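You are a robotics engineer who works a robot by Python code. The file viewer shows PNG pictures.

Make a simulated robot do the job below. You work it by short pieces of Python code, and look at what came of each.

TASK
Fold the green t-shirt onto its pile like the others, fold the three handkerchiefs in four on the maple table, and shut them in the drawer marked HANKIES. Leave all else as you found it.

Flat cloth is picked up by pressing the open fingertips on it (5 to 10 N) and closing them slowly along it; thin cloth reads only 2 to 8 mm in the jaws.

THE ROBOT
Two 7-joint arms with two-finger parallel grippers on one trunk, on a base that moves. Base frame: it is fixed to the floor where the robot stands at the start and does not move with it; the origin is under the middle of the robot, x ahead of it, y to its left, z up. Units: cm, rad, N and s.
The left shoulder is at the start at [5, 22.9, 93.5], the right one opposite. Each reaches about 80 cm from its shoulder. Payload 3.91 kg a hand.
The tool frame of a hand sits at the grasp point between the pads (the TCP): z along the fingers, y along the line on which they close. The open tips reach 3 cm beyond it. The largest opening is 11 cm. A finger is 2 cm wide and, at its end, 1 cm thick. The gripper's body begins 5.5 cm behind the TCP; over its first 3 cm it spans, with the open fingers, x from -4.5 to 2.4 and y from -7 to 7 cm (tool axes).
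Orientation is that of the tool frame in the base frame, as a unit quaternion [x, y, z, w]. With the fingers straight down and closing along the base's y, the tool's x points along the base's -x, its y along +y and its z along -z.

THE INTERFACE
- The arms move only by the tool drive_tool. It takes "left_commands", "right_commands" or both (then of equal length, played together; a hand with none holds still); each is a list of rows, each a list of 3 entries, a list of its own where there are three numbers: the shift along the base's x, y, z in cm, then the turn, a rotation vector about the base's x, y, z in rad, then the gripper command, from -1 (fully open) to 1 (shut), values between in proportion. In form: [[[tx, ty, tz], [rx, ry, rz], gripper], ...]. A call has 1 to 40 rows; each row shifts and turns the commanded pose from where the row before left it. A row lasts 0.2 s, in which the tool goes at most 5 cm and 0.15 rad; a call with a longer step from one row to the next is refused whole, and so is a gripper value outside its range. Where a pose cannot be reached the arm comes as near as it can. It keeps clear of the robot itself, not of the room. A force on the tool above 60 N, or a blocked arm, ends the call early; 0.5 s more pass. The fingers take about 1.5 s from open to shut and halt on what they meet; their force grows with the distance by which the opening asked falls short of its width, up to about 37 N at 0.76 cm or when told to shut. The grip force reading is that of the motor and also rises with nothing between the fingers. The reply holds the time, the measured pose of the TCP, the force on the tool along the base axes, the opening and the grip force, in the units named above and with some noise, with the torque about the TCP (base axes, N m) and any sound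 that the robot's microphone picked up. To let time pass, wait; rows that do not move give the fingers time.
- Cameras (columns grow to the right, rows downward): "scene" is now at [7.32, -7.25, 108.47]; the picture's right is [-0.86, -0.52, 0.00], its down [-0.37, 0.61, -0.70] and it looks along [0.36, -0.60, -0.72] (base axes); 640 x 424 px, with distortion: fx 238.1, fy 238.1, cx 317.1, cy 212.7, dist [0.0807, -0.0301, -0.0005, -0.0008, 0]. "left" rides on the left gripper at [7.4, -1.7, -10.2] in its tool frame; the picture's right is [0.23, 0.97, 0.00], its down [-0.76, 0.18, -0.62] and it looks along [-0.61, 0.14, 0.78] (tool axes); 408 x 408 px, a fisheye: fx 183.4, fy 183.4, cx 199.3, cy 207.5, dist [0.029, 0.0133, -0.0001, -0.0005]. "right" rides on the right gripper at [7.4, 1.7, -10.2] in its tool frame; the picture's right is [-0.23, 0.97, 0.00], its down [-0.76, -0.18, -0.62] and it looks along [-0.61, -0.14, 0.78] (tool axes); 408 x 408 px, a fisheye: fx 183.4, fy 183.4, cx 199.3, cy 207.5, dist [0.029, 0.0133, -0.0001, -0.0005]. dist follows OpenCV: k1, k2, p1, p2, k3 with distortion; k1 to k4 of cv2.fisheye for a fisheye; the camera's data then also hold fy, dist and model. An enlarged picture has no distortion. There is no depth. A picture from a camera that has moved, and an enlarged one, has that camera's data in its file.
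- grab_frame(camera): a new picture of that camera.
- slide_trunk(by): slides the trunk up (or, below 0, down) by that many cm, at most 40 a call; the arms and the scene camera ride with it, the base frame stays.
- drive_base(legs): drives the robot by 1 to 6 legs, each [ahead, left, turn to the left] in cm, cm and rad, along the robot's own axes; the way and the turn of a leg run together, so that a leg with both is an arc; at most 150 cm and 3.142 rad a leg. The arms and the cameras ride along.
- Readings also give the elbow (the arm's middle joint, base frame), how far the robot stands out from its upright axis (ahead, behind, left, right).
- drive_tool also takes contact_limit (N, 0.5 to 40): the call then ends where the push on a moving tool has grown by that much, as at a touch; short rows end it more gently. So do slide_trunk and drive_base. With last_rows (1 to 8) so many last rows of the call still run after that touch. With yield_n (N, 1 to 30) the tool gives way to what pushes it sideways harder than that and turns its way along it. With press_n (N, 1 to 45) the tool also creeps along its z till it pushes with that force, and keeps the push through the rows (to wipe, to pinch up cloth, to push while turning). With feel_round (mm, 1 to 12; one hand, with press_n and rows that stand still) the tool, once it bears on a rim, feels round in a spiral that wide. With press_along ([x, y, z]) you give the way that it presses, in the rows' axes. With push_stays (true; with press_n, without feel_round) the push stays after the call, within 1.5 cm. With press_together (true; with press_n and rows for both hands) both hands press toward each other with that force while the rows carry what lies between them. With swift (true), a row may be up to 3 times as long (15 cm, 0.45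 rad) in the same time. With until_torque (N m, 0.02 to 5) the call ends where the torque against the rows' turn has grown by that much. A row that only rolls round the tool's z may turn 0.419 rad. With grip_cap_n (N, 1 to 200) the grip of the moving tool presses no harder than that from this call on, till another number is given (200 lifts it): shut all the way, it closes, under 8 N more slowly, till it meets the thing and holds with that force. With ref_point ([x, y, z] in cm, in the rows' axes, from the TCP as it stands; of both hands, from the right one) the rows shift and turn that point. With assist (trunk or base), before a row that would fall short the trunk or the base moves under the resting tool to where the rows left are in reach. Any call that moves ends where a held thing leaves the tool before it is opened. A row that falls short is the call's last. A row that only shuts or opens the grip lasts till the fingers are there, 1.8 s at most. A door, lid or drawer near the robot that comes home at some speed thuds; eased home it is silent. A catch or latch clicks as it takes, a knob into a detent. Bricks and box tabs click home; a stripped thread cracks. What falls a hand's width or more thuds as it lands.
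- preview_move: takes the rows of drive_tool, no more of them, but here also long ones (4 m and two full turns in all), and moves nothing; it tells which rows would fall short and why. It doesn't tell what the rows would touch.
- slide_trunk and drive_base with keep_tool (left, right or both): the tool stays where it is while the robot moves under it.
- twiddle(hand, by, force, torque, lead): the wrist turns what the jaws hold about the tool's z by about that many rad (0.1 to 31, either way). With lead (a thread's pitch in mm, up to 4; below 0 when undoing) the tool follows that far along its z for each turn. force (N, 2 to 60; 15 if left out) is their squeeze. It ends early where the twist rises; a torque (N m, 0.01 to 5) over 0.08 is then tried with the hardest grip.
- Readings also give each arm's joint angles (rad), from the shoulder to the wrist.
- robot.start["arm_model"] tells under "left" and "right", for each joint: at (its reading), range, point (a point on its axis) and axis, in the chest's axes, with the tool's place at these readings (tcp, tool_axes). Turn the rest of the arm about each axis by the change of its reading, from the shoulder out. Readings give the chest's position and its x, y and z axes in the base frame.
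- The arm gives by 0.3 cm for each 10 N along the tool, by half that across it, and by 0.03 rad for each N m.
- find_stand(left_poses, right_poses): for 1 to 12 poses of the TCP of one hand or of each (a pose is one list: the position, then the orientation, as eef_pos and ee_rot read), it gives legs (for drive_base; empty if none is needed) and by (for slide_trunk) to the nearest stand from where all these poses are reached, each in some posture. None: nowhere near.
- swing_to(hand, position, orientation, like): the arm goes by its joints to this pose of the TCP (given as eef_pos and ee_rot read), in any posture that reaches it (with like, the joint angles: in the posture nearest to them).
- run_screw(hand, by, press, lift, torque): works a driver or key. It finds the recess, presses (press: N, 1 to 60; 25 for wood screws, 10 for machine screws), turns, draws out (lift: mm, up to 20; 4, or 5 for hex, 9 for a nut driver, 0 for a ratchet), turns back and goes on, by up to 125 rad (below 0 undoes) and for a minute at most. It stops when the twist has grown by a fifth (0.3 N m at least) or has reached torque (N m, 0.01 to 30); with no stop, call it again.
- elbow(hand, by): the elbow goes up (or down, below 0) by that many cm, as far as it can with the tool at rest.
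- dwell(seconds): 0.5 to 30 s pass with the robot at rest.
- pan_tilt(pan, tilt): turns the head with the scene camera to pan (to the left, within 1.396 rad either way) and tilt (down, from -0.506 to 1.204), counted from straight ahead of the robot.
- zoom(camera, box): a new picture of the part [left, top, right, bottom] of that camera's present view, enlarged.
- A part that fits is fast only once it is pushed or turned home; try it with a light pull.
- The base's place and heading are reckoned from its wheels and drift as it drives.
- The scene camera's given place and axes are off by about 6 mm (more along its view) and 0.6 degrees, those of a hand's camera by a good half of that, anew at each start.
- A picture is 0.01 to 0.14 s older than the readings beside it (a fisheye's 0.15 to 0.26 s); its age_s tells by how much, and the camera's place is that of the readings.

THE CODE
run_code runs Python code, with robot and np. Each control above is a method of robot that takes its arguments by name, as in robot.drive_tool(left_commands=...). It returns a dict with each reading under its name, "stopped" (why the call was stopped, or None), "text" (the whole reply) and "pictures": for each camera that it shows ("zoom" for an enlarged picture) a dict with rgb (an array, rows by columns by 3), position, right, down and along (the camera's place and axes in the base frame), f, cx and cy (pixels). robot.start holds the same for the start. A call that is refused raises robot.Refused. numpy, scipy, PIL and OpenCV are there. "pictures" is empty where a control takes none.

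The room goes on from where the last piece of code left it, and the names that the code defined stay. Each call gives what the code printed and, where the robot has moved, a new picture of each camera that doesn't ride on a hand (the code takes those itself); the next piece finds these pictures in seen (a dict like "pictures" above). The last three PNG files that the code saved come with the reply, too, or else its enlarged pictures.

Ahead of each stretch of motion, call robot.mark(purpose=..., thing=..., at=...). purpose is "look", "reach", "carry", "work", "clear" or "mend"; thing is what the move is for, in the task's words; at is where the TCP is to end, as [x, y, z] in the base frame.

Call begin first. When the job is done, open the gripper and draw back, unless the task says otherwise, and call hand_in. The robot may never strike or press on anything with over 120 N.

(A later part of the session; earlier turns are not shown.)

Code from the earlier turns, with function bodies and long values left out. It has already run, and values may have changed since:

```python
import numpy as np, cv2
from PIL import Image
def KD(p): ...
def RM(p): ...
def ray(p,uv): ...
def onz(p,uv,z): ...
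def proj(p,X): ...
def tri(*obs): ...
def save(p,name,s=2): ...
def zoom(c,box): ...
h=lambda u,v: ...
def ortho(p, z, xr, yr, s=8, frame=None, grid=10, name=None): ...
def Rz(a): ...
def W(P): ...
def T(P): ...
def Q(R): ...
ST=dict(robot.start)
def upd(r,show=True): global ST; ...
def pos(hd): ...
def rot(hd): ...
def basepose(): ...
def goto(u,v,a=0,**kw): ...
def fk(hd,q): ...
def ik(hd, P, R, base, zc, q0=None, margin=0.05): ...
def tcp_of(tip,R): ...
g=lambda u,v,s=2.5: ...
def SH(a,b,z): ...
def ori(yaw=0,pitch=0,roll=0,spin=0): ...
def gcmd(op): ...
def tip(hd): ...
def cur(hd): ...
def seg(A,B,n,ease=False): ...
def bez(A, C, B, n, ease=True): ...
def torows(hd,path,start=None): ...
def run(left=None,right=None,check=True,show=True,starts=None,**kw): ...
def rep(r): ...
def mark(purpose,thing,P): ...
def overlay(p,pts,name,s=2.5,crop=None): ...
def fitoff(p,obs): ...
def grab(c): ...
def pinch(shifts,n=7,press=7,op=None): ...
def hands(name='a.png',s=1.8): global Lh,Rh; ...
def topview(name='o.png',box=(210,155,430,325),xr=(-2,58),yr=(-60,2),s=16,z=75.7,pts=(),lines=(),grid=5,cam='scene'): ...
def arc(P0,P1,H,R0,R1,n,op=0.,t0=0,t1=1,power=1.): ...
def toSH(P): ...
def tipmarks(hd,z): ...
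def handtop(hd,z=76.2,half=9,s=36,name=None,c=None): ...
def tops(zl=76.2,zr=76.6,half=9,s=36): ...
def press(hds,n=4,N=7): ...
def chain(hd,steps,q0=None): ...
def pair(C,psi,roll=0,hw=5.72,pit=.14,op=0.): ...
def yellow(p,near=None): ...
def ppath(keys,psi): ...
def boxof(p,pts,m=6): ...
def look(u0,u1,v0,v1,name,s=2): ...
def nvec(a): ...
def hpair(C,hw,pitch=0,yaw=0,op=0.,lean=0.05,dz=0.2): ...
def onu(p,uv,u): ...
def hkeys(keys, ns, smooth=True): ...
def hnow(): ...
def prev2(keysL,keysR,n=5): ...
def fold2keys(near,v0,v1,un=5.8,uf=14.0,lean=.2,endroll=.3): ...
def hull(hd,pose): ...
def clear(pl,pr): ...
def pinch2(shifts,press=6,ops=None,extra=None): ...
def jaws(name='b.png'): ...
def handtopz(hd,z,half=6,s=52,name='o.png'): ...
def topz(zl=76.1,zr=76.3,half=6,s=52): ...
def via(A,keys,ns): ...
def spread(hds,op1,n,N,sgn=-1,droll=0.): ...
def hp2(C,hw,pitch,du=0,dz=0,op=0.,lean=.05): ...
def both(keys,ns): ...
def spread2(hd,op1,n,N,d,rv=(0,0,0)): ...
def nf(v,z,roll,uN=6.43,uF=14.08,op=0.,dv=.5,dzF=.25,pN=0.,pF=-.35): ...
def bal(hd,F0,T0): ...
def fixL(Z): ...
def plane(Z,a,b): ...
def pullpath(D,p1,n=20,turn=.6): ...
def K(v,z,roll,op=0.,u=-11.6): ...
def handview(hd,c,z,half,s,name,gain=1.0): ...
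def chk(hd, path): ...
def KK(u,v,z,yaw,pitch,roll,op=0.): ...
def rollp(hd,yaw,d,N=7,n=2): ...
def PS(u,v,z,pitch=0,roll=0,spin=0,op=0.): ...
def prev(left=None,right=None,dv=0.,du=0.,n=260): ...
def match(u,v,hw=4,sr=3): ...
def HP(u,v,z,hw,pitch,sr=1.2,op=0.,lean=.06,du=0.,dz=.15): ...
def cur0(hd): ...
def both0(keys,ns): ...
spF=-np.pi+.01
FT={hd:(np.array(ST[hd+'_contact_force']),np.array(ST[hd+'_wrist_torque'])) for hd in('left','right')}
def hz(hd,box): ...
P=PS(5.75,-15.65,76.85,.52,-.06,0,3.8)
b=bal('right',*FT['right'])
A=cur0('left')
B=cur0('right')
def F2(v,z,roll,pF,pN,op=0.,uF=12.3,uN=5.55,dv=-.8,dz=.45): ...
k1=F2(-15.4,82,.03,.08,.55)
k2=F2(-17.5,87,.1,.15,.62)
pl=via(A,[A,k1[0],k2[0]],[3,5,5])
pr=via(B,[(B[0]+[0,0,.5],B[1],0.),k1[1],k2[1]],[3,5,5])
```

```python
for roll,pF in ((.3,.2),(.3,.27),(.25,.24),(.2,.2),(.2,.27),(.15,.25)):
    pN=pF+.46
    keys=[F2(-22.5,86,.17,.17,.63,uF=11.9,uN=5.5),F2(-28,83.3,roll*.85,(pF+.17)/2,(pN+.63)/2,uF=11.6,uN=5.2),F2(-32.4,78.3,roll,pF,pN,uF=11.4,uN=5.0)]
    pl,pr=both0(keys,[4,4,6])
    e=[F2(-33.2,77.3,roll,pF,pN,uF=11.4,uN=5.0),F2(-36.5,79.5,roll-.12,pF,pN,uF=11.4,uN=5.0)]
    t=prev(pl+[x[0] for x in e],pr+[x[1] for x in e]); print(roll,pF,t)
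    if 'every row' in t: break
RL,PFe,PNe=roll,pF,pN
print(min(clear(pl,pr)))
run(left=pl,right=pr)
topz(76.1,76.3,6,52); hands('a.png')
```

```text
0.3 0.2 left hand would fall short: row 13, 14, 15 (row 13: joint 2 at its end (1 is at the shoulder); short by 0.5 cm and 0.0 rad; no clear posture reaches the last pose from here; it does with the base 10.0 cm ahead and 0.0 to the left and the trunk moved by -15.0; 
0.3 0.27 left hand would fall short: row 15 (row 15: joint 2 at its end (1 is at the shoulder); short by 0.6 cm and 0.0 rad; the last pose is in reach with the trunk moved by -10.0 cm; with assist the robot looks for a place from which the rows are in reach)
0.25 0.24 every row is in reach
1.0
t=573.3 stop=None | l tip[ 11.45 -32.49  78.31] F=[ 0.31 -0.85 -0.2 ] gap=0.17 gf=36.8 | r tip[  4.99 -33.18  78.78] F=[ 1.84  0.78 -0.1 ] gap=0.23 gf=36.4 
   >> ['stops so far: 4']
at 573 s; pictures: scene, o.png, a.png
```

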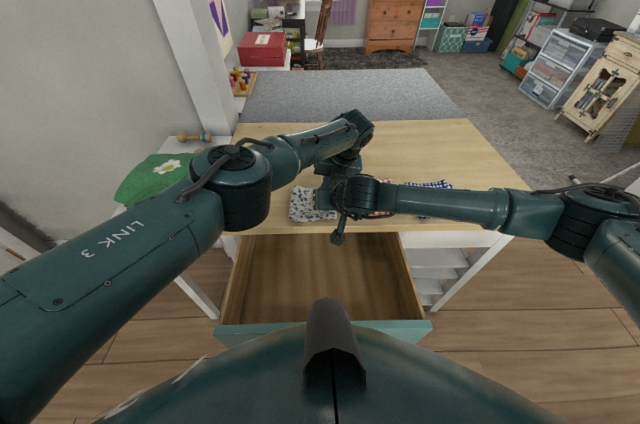

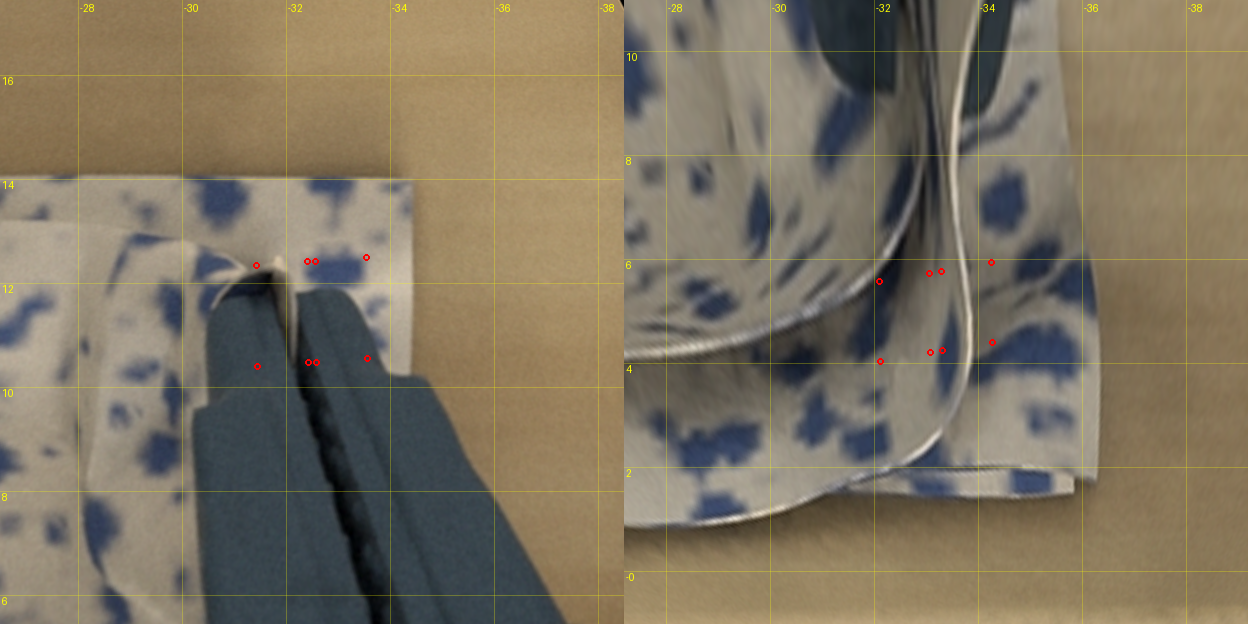

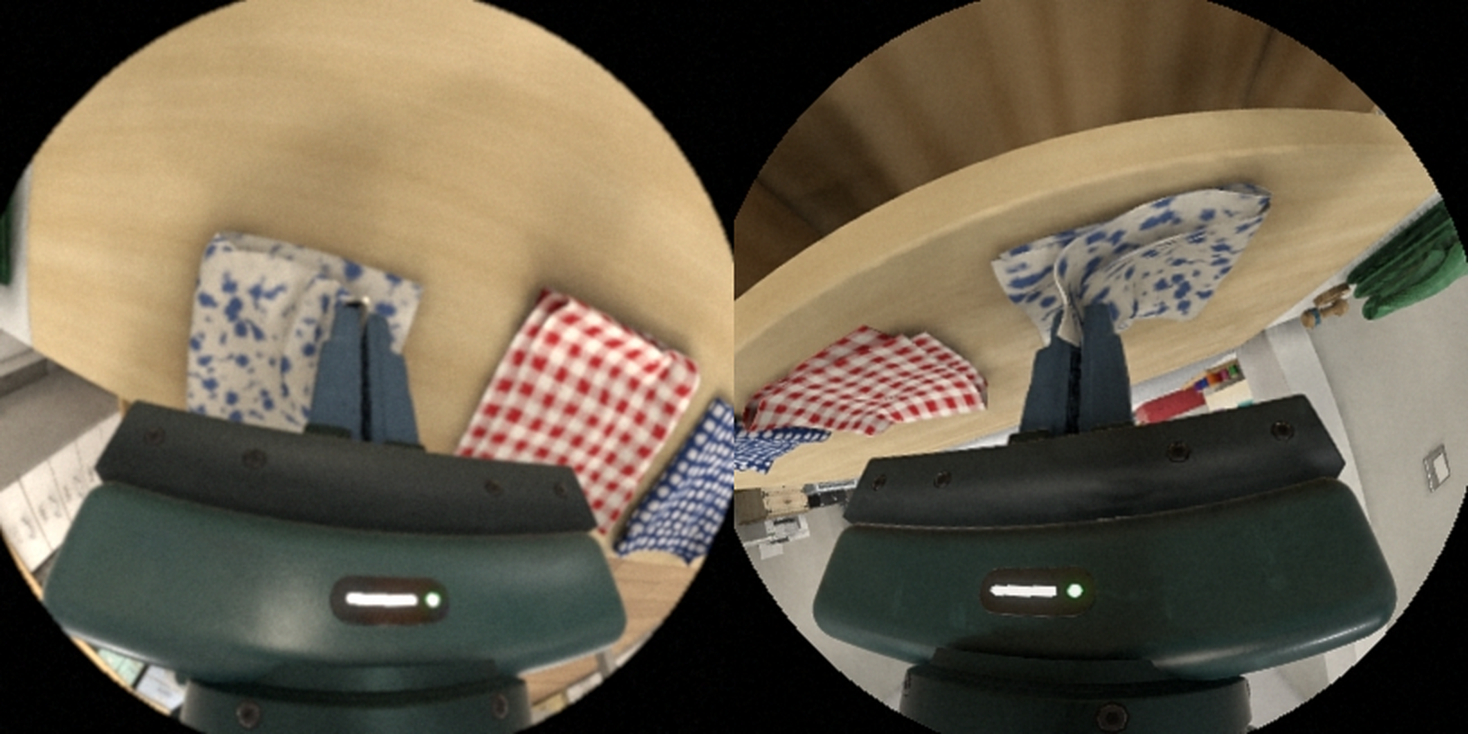

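```python
kw=dict(uF=11.9,uN=5.45,dv=-1.0)
keys=[F2(-32.7,77.3,RL,PFe,PNe,0,**kw),F2(-33.6,77.5,RL-.02,PFe,PNe,1.6,**kw),F2(-35.8,78.1,RL-.1,PFe,PNe,3.0,**kw),F2(-37.2,80.5,RL-.16,PFe,PNe,3.2,**kw)]
pl,pr=both0(keys,[3,3,4,3])
# then the hands part: left up and back to the left, right up over the red hanky
pl+=via(pl[-1],[PS(12,-33,85,.15,0,-2.7,3.6),PS(12,-29,85,.05,0,-2.2,4)],[4,4]); pr+=via(pr[-1],[PS(4,-43,84,.5,0,-.2,3.6),PS(8,-48,85,.3,0,-.7,4)],[4,4])
print(clear(pl,pr),prev(pl,pr,n=400))
mark('clear','white handkerchief',pr[-1][0])
run(left=pl,right=pr)
Z=handview('left',(7.5,-29),76.3,9,45,'l.png'); hands('a.png'); Z=topview('o.png',box=(270,165,470,235),xr=(-3,22),yr=(-74,-18),s=22,z=76.2,grid=5)
```

```text
[1.0, 1.0, 1.0, 1.1, 1.1, 1.1, 1.1, 1.2, 1.3, 1.3, 1.4, 1.4, 1.5, 1.7, 2.2, 3.3, 3.6, 3.6, 4.6, 6.3, 7.4] every row is in reach
t=578.2 stop=None | l tip[ 11.82 -28.81  85.15] F=[ 0.25 -0.97 -0.3 ] gap=3.93 gf=0.0 | r tip[  8.01 -47.96  85.07] F=[0.4  0.36 0.  ] gap=3.86 gf=0.1 
   >> ['stops so far: 4']
at 578 s; pictures: scene, l.png, a.png, o.png
```

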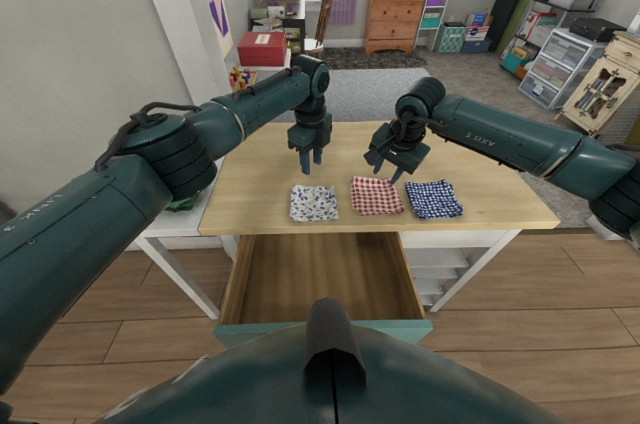

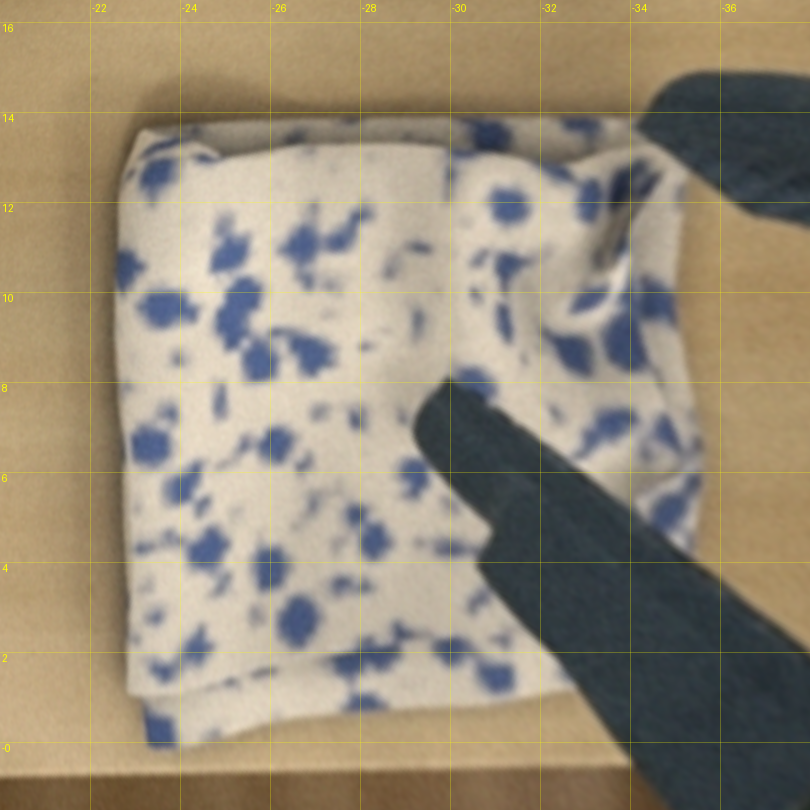

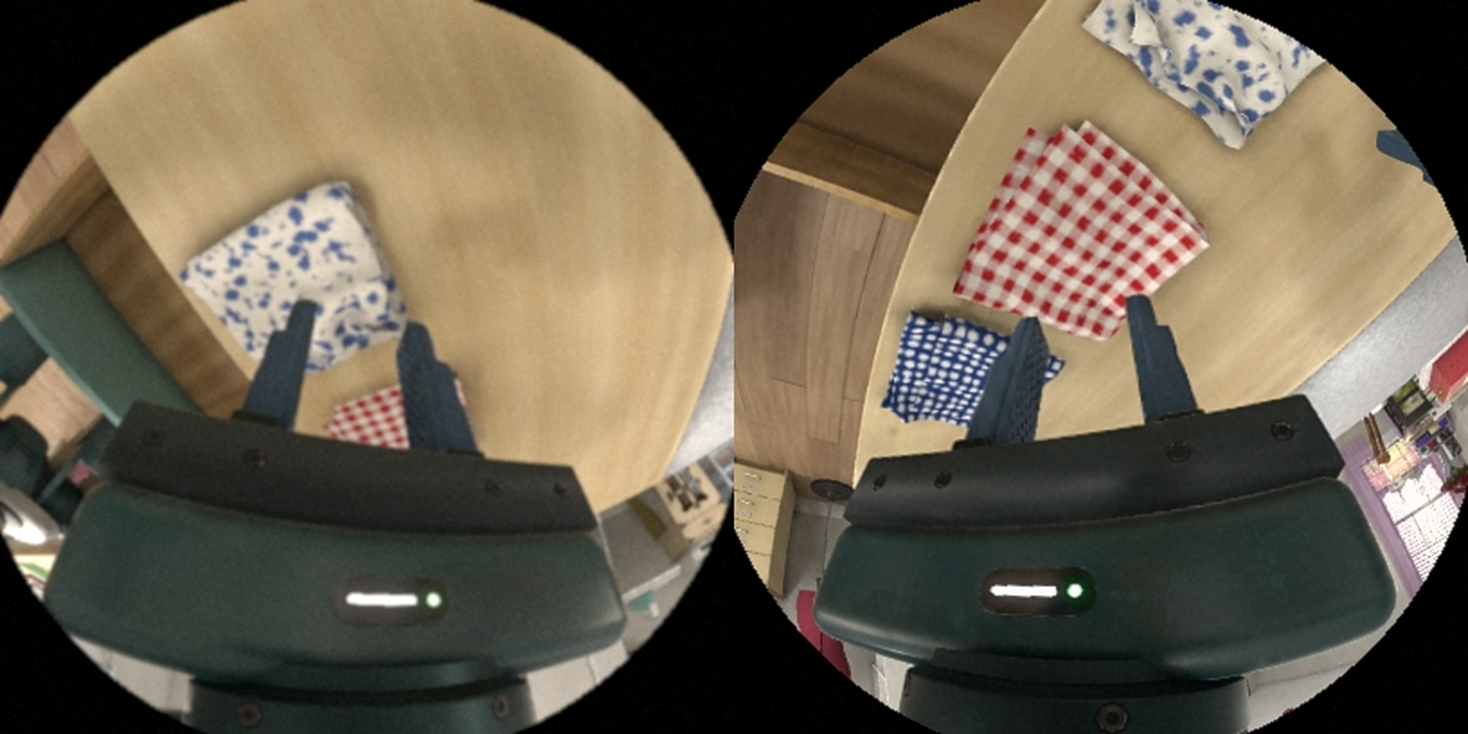

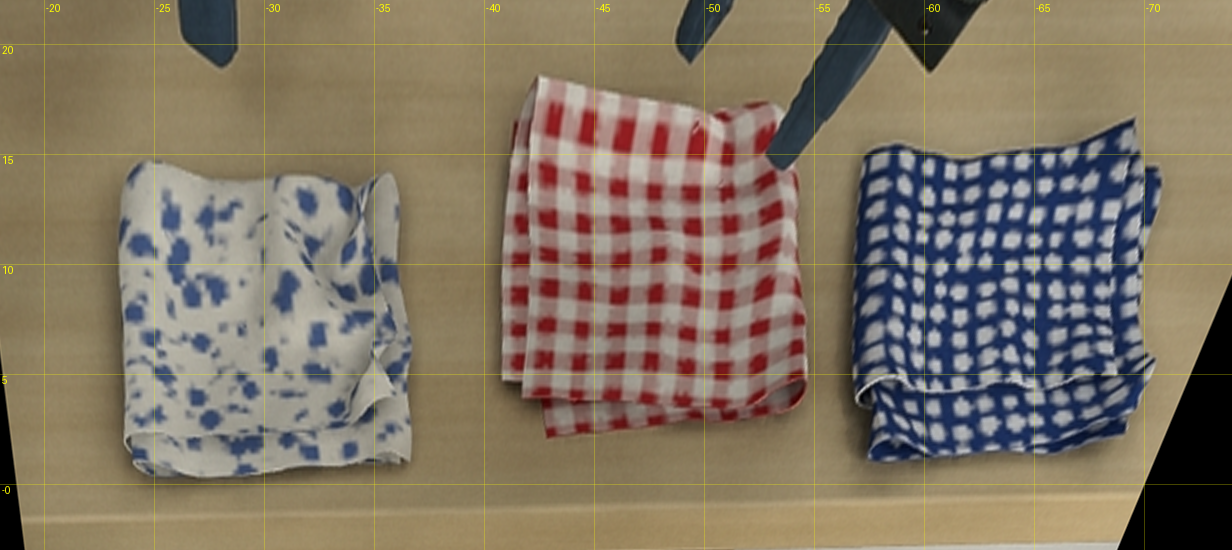

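```python
P=PS(12.7,-28.9,79.0,-.045,0,-np.pi/2,4.2)
pl=via(cur0('left'),[PS(12.5,-28.9,81.5,-.03,0,-1.7,4.2),P],[4,3])
print(prev(pl+[PS(12.7,-28.9,75.9,-.045,0,-np.pi/2,4.2)],None,n=400),min(clear(pl,[cur0('right')]*len(pl))))
mark('reach','white handkerchief',P[0])
run(left=pl)
Image.fromarray(handtopz('left',76.3,7,55)).save('o.png'); hands('a.png')
```

```text
left hand would fall short: row 3, 4, 5, 6, 7, 8 (row 3: the arm is stretched; short by 0.9 cm and 0.122 rad; no clear posture reaches the last pose from here; it does with the base 10.0 cm ahead and 0.0 to the left; it does with the tool turned by [-0.175, -0.489, 0.0] rad about the base axes; with assist the robot looks for a place from which the rows are in reach) 8.0
PREVIEW left hand would fall short: row 3, 4, 5, 6, 7 (row 3: the arm is stretched; short by 0.9 cm and 0.122 rad; no clear posture reaches the last pose from here; it does with the base 10.0 cm ahead and 0.0 to the left; it does with the tool turned by [-0.175, -0.489, 0.0] rad about the base axes; with assist the robot looks for a place from which the rows are in reach)
Traceback (most recent call last):
  File "code219", line 5, in <module>
    run(left=pl)
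    ~~~^^^^^^^^^
  File "code13", line 42, in run
    if check!='warn': raise Exception('not in reach')
                      ^^^^^^^^^^^^^^^^^^^^^^^^^^^^^^^
Exception: not in reach
at 578 s; pictures: scene
```

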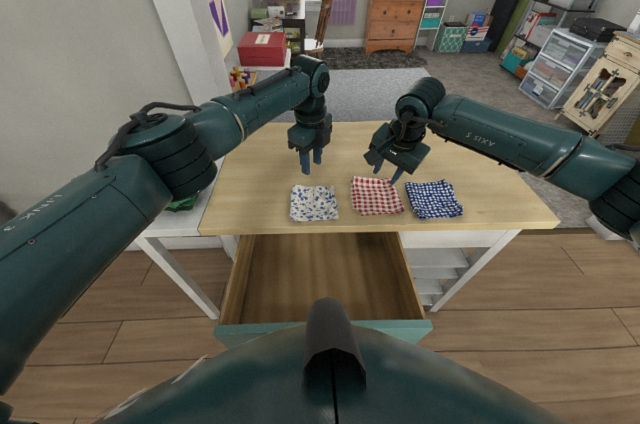

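```python
def okp(hd,P,pre):
    t=prev(pre+[P] if hd=='left' else None,pre+[P] if hd=='right' else None); return 'every row' in t
def maxu(hd,v,pitch,roll,spin=-np.pi/2):
    lo,hi=5,20
    for _ in range(6):
        m=(lo+hi)/2
        if okp(hd,PS(m,v,76,pitch,roll,spin),[PS(7,v,80,pitch,roll,spin)]): lo=m
        else: hi=m
    return round(lo,1)
for roll in (0,-.15,-.3): print('white left',roll,maxu('left',-28.9,-.045,roll))
for roll in (0,.15): print('red right',roll,maxu('right',-47.7,-.045,roll))
for roll in (0,-.15,-.3): print('blue right',roll,maxu('right',-63.5,-.045,roll))
print('red pitch .1',maxu('right',-47.7,.1,0))
print(ST['trunk travel left (down, up)'])
```

```text
white left 0 9.9
white left -0.15 11.1
white left -0.3 11.8
red right 0 13.2
red right 0.15 13.4
blue right 0 12.7
blue right -0.15 13.2
blue right -0.3 13.2
red pitch .1 16.5
[-32.0, 18.3]
at 578 s; pictures: scene
```

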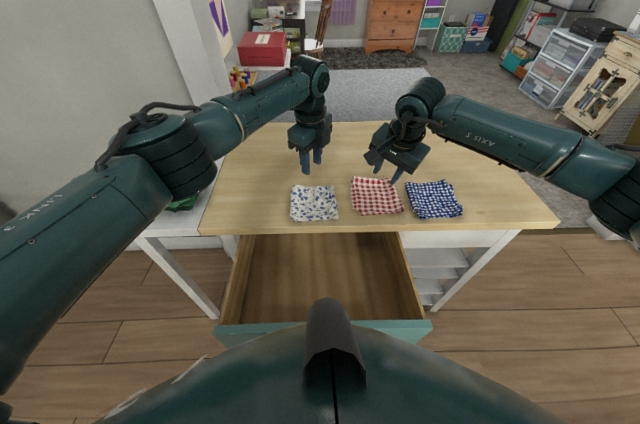

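```python
P=PS(12.7,-28.9,79.0,.12,0,-np.pi/2,4.2)
pl=via(cur0('left'),[PS(12.5,-28.9,81.5,.11,0,-1.7,4.2),P],[4,3])
print(prev(pl+[PS(12.7,-28.9,76.2,.12,0,-np.pi/2,4.2),PS(9.4,-28.9,76,-.045,0,-np.pi/2,4.2)],None,n=400))
mark('reach','white handkerchief',P[0])
run(left=pl)
Image.fromarray(handtopz('left',76.3,7,55)).save('o.png'); hands('a.png')
```

```text
every row is in reach
t=580.0 stop=None | l tip[ 12.66 -28.83  78.93] F=[ 0.4  -0.81 -0.4 ] gap=4.22 gf=0.0 | r tip[  8.   -47.95  85.06] F=[ 0.31  0.33 -0.2 ] gap=3.86 gf=0.0 
   >> ['stops so far: 4']
at 580 s; pictures: scene, o.png, a.png
```

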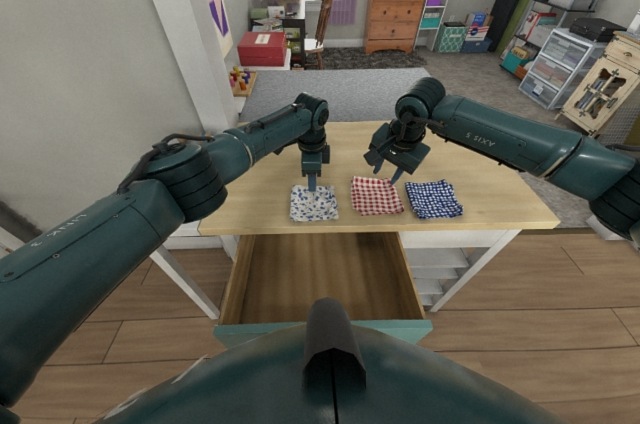

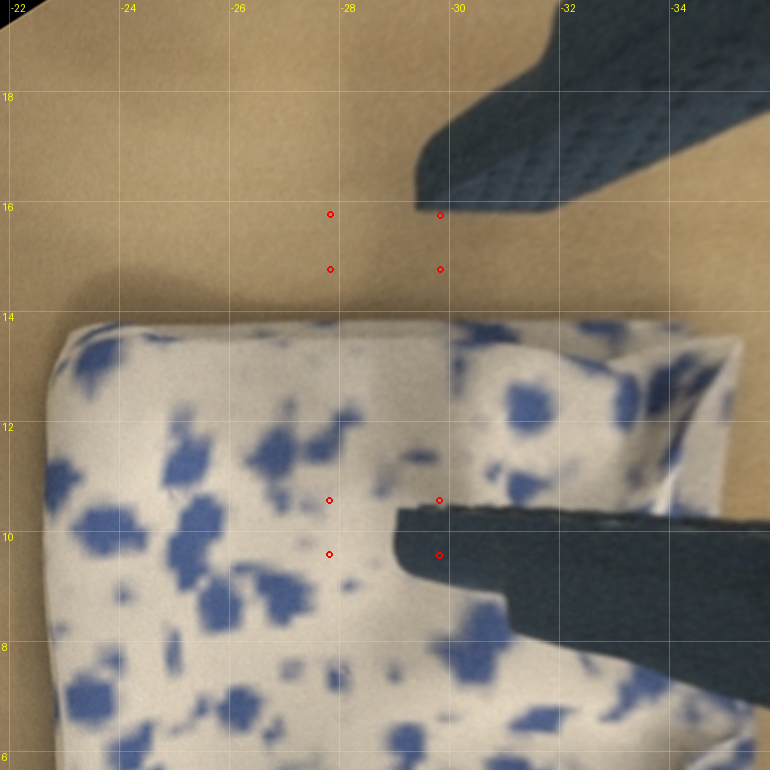

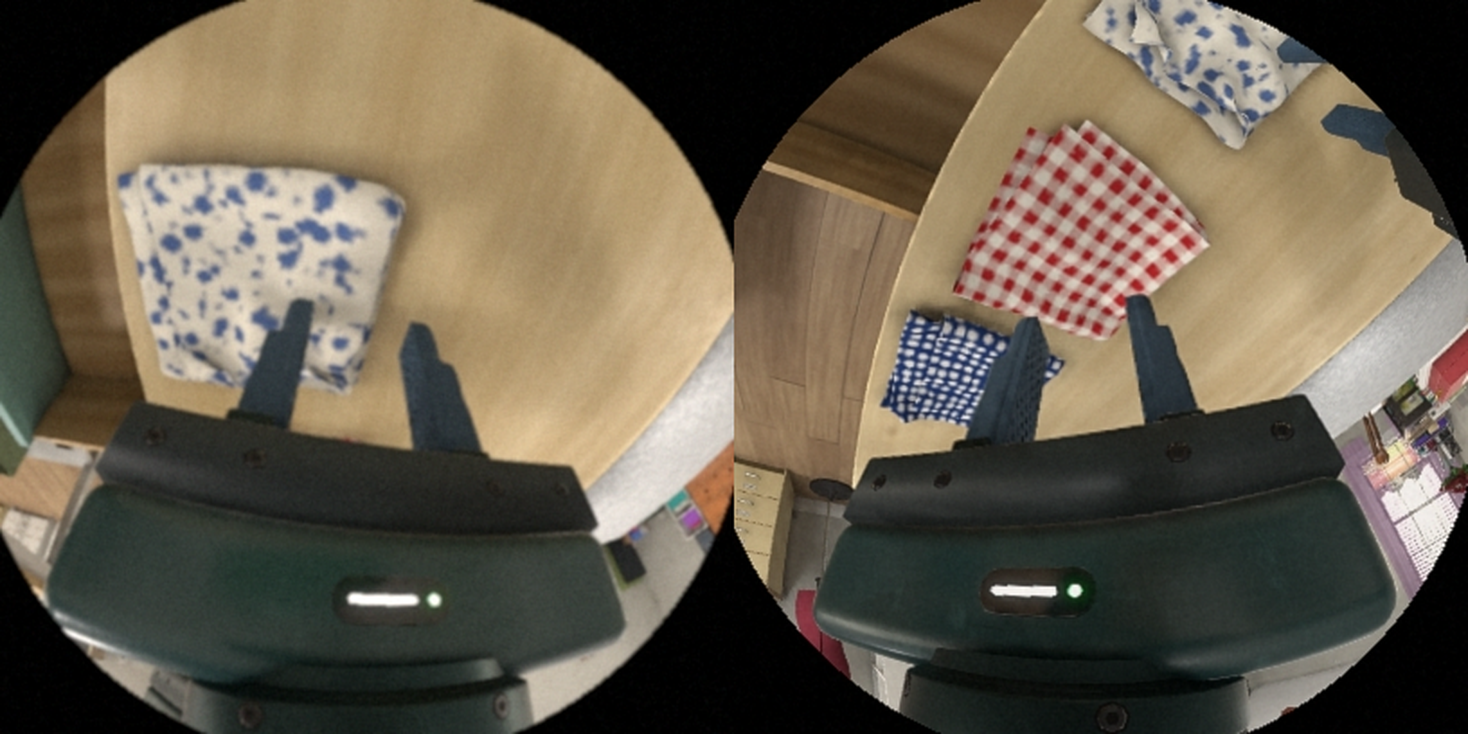

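```python
P=PS(12.7,-28.9,77.4,.12,0,-np.pi/2,4.2)
run(left=seg(cur0('left'),P,2,True)+[P,P],show=False)
FT['left']=(np.array(ST['left_contact_force']),np.array(ST['left_wrist_torque']))
press(['left'],6,4); print(tip('left'),bal('left',*FT['left']))
t0=tip('left')
run(left=seg(cur0('left'),PS(9.4,-28.9,t0[2]-.25,-.04,0,-np.pi/2,4.2),7,True),press_n=4,press_along=[0,0,-1])
print(tip('left'),bal('left',*FT['left']))
Image.fromarray(handtopz('left',76.3,8,50)).save('o.png'); save(zoom('scene',[275,170,365,235]),'z.png',1.8)
```

```text
t=582.5 stop=None | l tip[ 12.7  -28.98  76.51] F=[-0.35 -1.09  3.  ] gap=4.22 gf=0.3 | r tip[  7.97 -47.96  85.1 ] F=[ 0.18  0.38 -0.2 ] gap=3.86 gf=0.0 
   >> ['stops so far: 4']
[ 12.7  -28.98  76.51] (3.3, array([-5.23, -0.4 ]))
t=584.4 stop=None | l tip[  9.4  -28.88  76.09] F=[ 0.97 -0.61  2.  ] gap=4.22 gf=0.0 | r tip[  8.   -47.96  85.08] F=[ 0.21  0.29 -0.2 ] gap=3.86 gf=0.0 
   >> ['stops so far: 4']
[  9.4  -28.88  76.09] (2.3, array([-3.48, -1.16]))
at 584 s; pictures: scene, o.png, z.png
```

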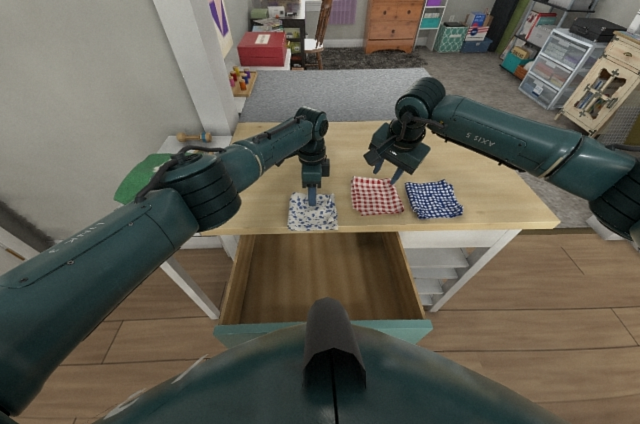

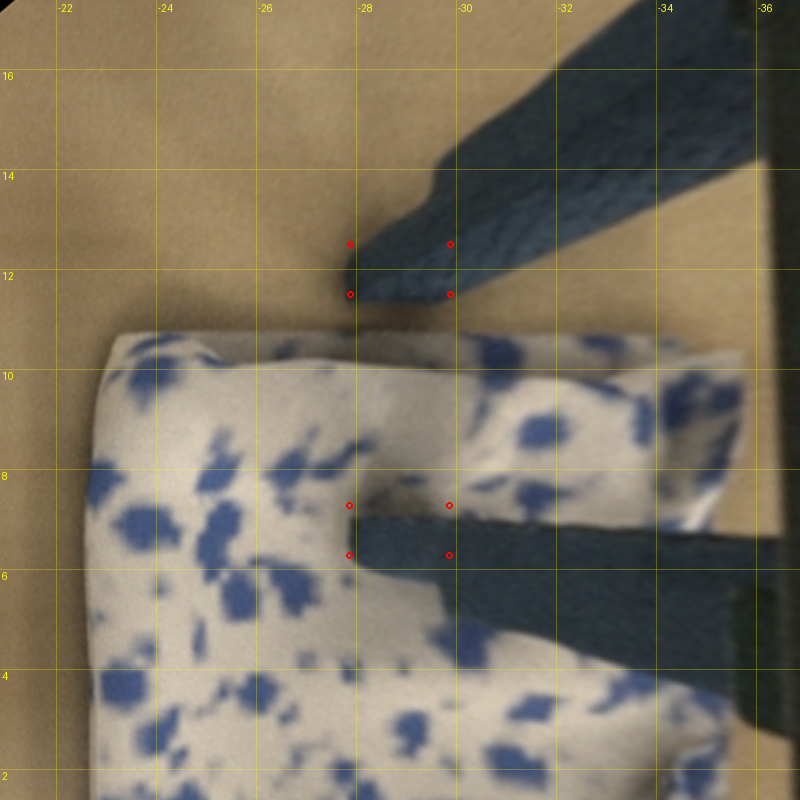

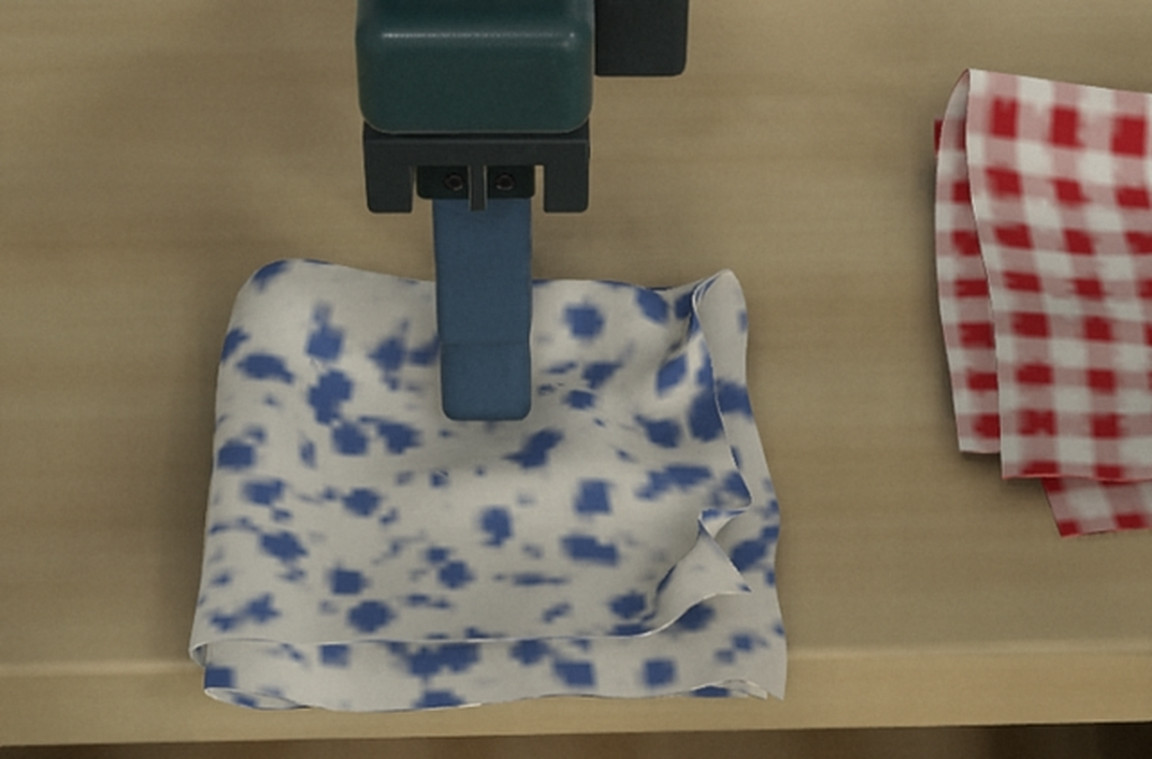

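```python
press(['left'],3,7); b=bal('left',*FT['left']); print(tip('left'),b)
if b[1][0]<-1.3:
    t0=tip('left'); run(left=seg(cur0('left'),PS(t0[0]-.6,t0[1],t0[2]-.05,-.075,0,-np.pi/2,4.2),3),press_n=7,press_along=[0,0,-1]); print(tip('left'),bal('left',*FT['left']))
pinch({'left':(-1.9,0,0)},7,7); print(tip('left'),bal('left',*FT['left']))
save(zoom('left',[140,110,270,240]),'r.png',2); save(zoom('scene',[275,170,365,235]),'z.png',1.8)
```

```text
t=585.2 stop=None | l tip[  9.41 -28.87  76.07] F=[ 1.75 -0.43  7.5 ] gap=4.22 gf=0.0 | r tip[  7.98 -47.96  85.1 ] F=[ 0.12  0.26 -0.2 ] gap=3.86 gf=0.0 
   >> ['stops so far: 4']
[  9.41 -28.87  76.07] (7.8, array([-2.67, -0.25]))
t=586.1 stop=None | l tip[  9.26 -28.86  76.12] F=[ 7.29 -0.43  7.  ] gap=4.32 gf=2.9 | r tip[  8.   -47.98  85.07] F=[ 0.15  0.16 -0.3 ] gap=3.86 gf=0.1 
   >> ['stops so far: 4']
[  9.26 -28.86  76.12] (7.3, array([ 2.9 , -0.13]))
t=588.1 stop=None | l tip[  7.08 -28.92  76.12] F=[ 2.21 -0.79  7.2 ] gap=0.76 gf=7.8 | r tip[  7.97 -47.96  85.09] F=[ 0.25  0.2  -0.4 ] gap=3.86 gf=0.1 
   >> ['stops so far: 4']
[  7.08 -28.92  76.12] (7.5, array([-0.93,  0.02]))
at 588 s; pictures: scene, r.png, z.png
```

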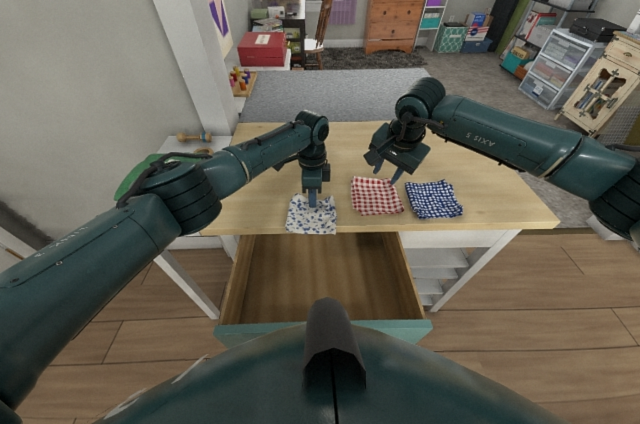

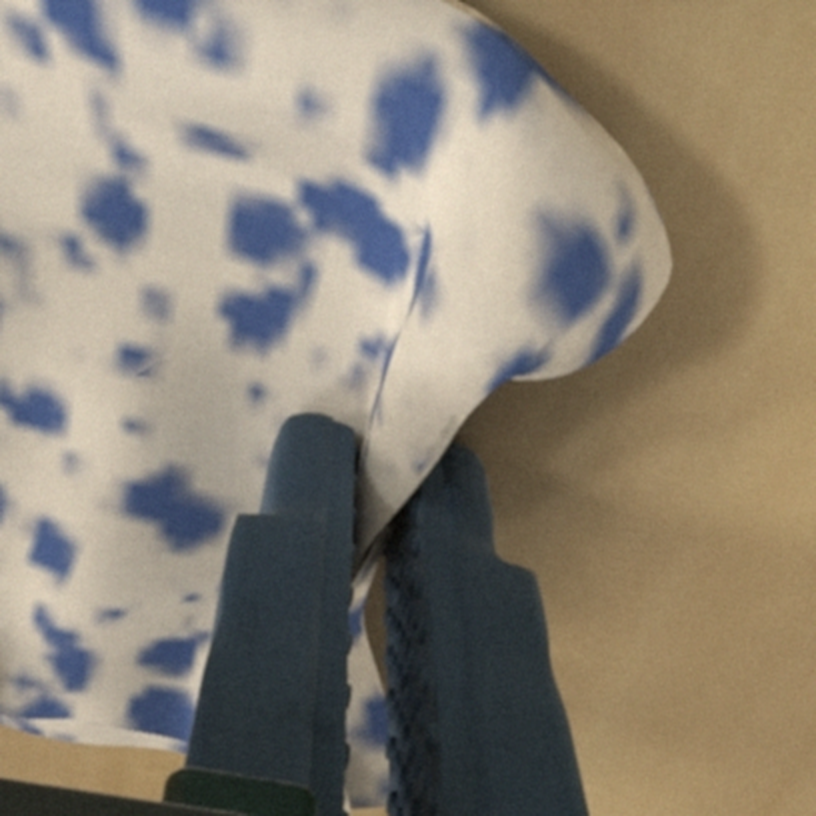

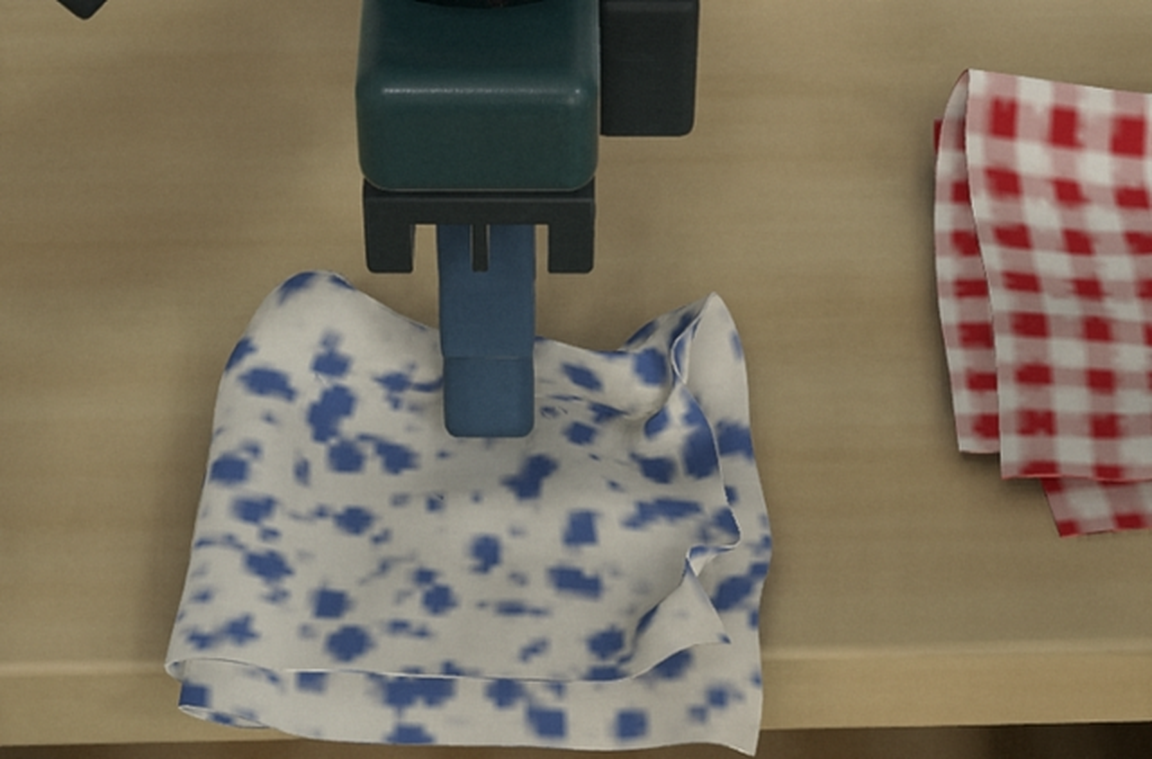

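```python
A=cur0('left')
pl=via(A,[(A[0]+[0,0,.5],A[1],0.),PS(6.3,-28.9,80,-.03,0,-np.pi/2),PS(3,-28.9,85.3,0,0,-np.pi/2)],[3,3,4])
mark('carry','white handkerchief',(-11.6,-21,61.7))
run(left=pl)
hands('a.png'); save(zoom('scene',[275,160,365,235]),'z.png',1.8)
```

```text
t=590.6 stop=None | l tip[  2.84 -28.81  84.92] F=[ 0.17 -0.47 -0.7 ] gap=0.3 gf=37.7 | r tip[  8.   -47.96  85.06] F=[ 0.34  0.23 -0.3 ] gap=3.86 gf=0.1 
   >> ['stops so far: 4']
at 591 s; pictures: scene, a.png, z.png
```

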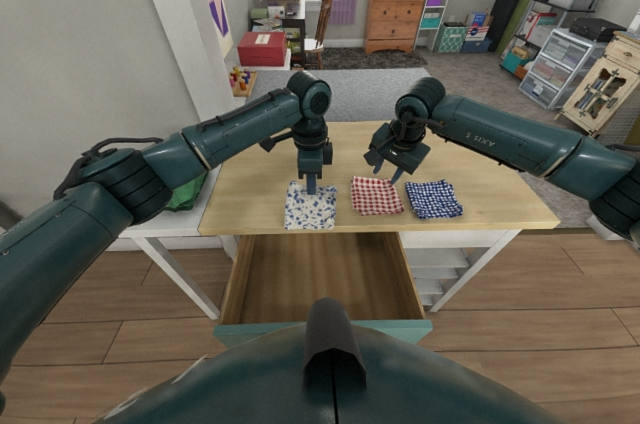

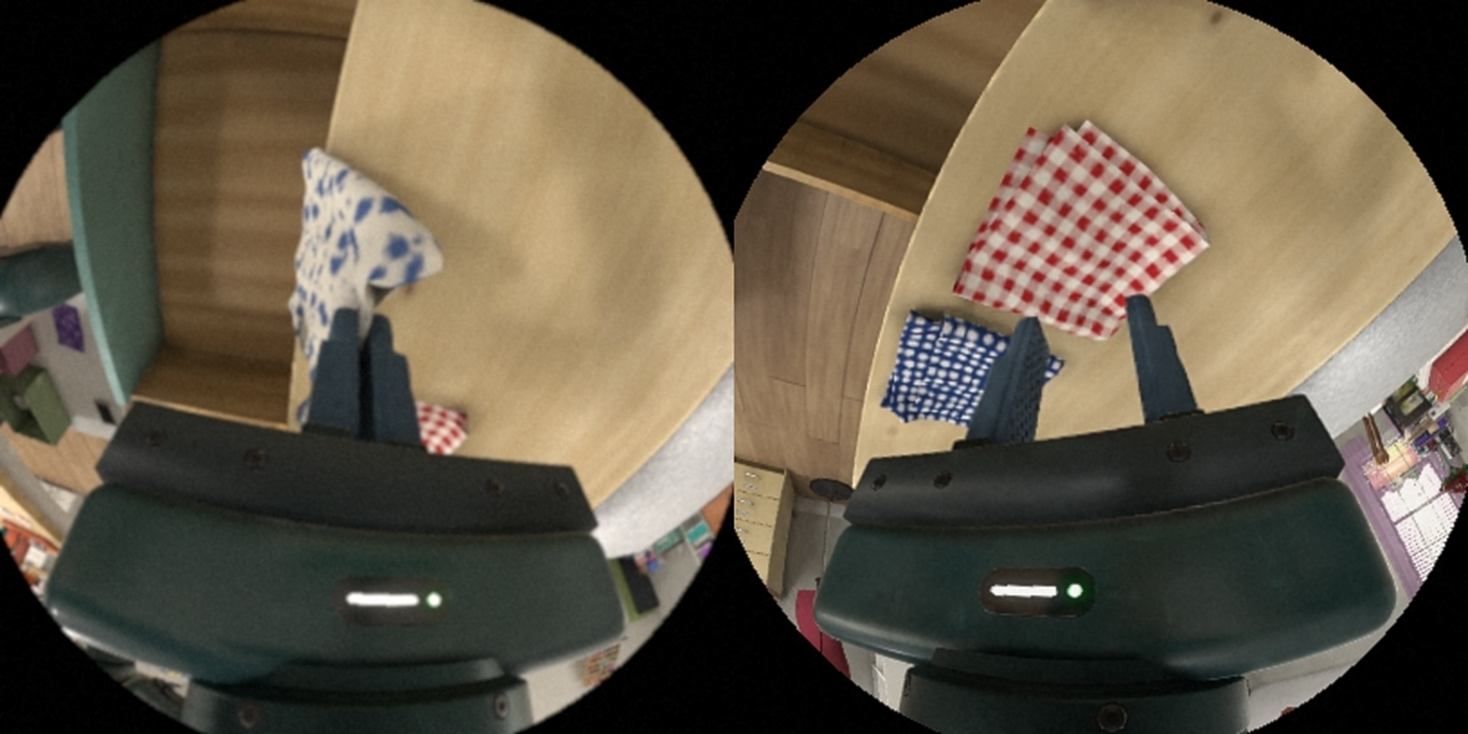

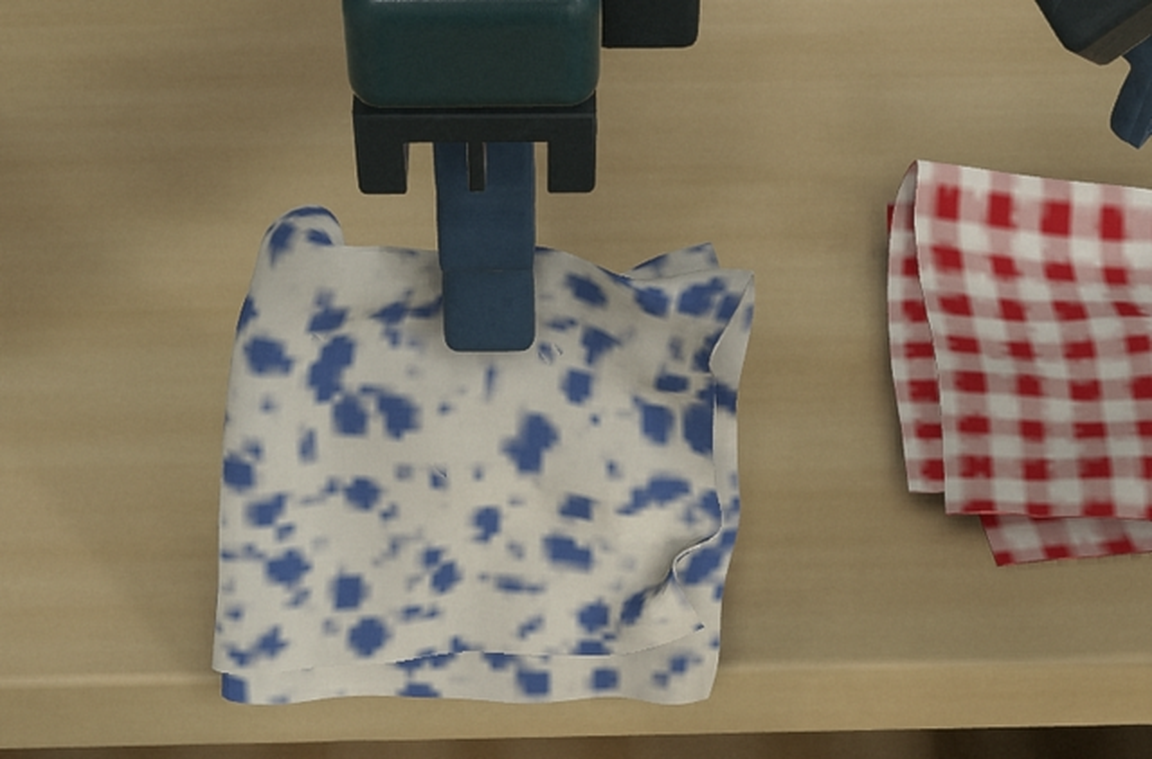

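```python
keys=[PS(-2.5,-29,87.3,0,0,-1.45),PS(-9,-31.5,84.5,0,0,-.8),PS(-11.6,-36,77,0,0,-.1),PS(-11.6,-37.3,72.5,0,-.05,0),PS(-11.6,-34.5,69.7,0,-.15,0),PS(-11.6,-28.5,67.6,0,-.3,0)]
pl=via(cur0('left'),keys,[4,5,6,4,4,6])
print(chk('left',pl),min(clear(pl,[cur0('right')]*len(pl))))
run(left=pl)
save(grab('left'),'a.png',2.2); save(zoom('scene',[255,245,365,330]),'z.png',1.8)
```

```text
{'left': 9.0, 'right': 13.1, 'front': 6.9, 'table': 5.9, 'floor': 7.5} 4.9
t=596.8 stop=None | l tip[-11.59 -28.5   67.63] F=[ 0.15 -0.69 -0.5 ] gap=0.3 gf=36.8 | r tip[  8.   -47.96  85.06] F=[ 0.18  0.38 -0.1 ] gap=3.86 gf=0.1 
   >> ['stops so far: 4']
at 597 s; pictures: scene, a.png, z.png
```

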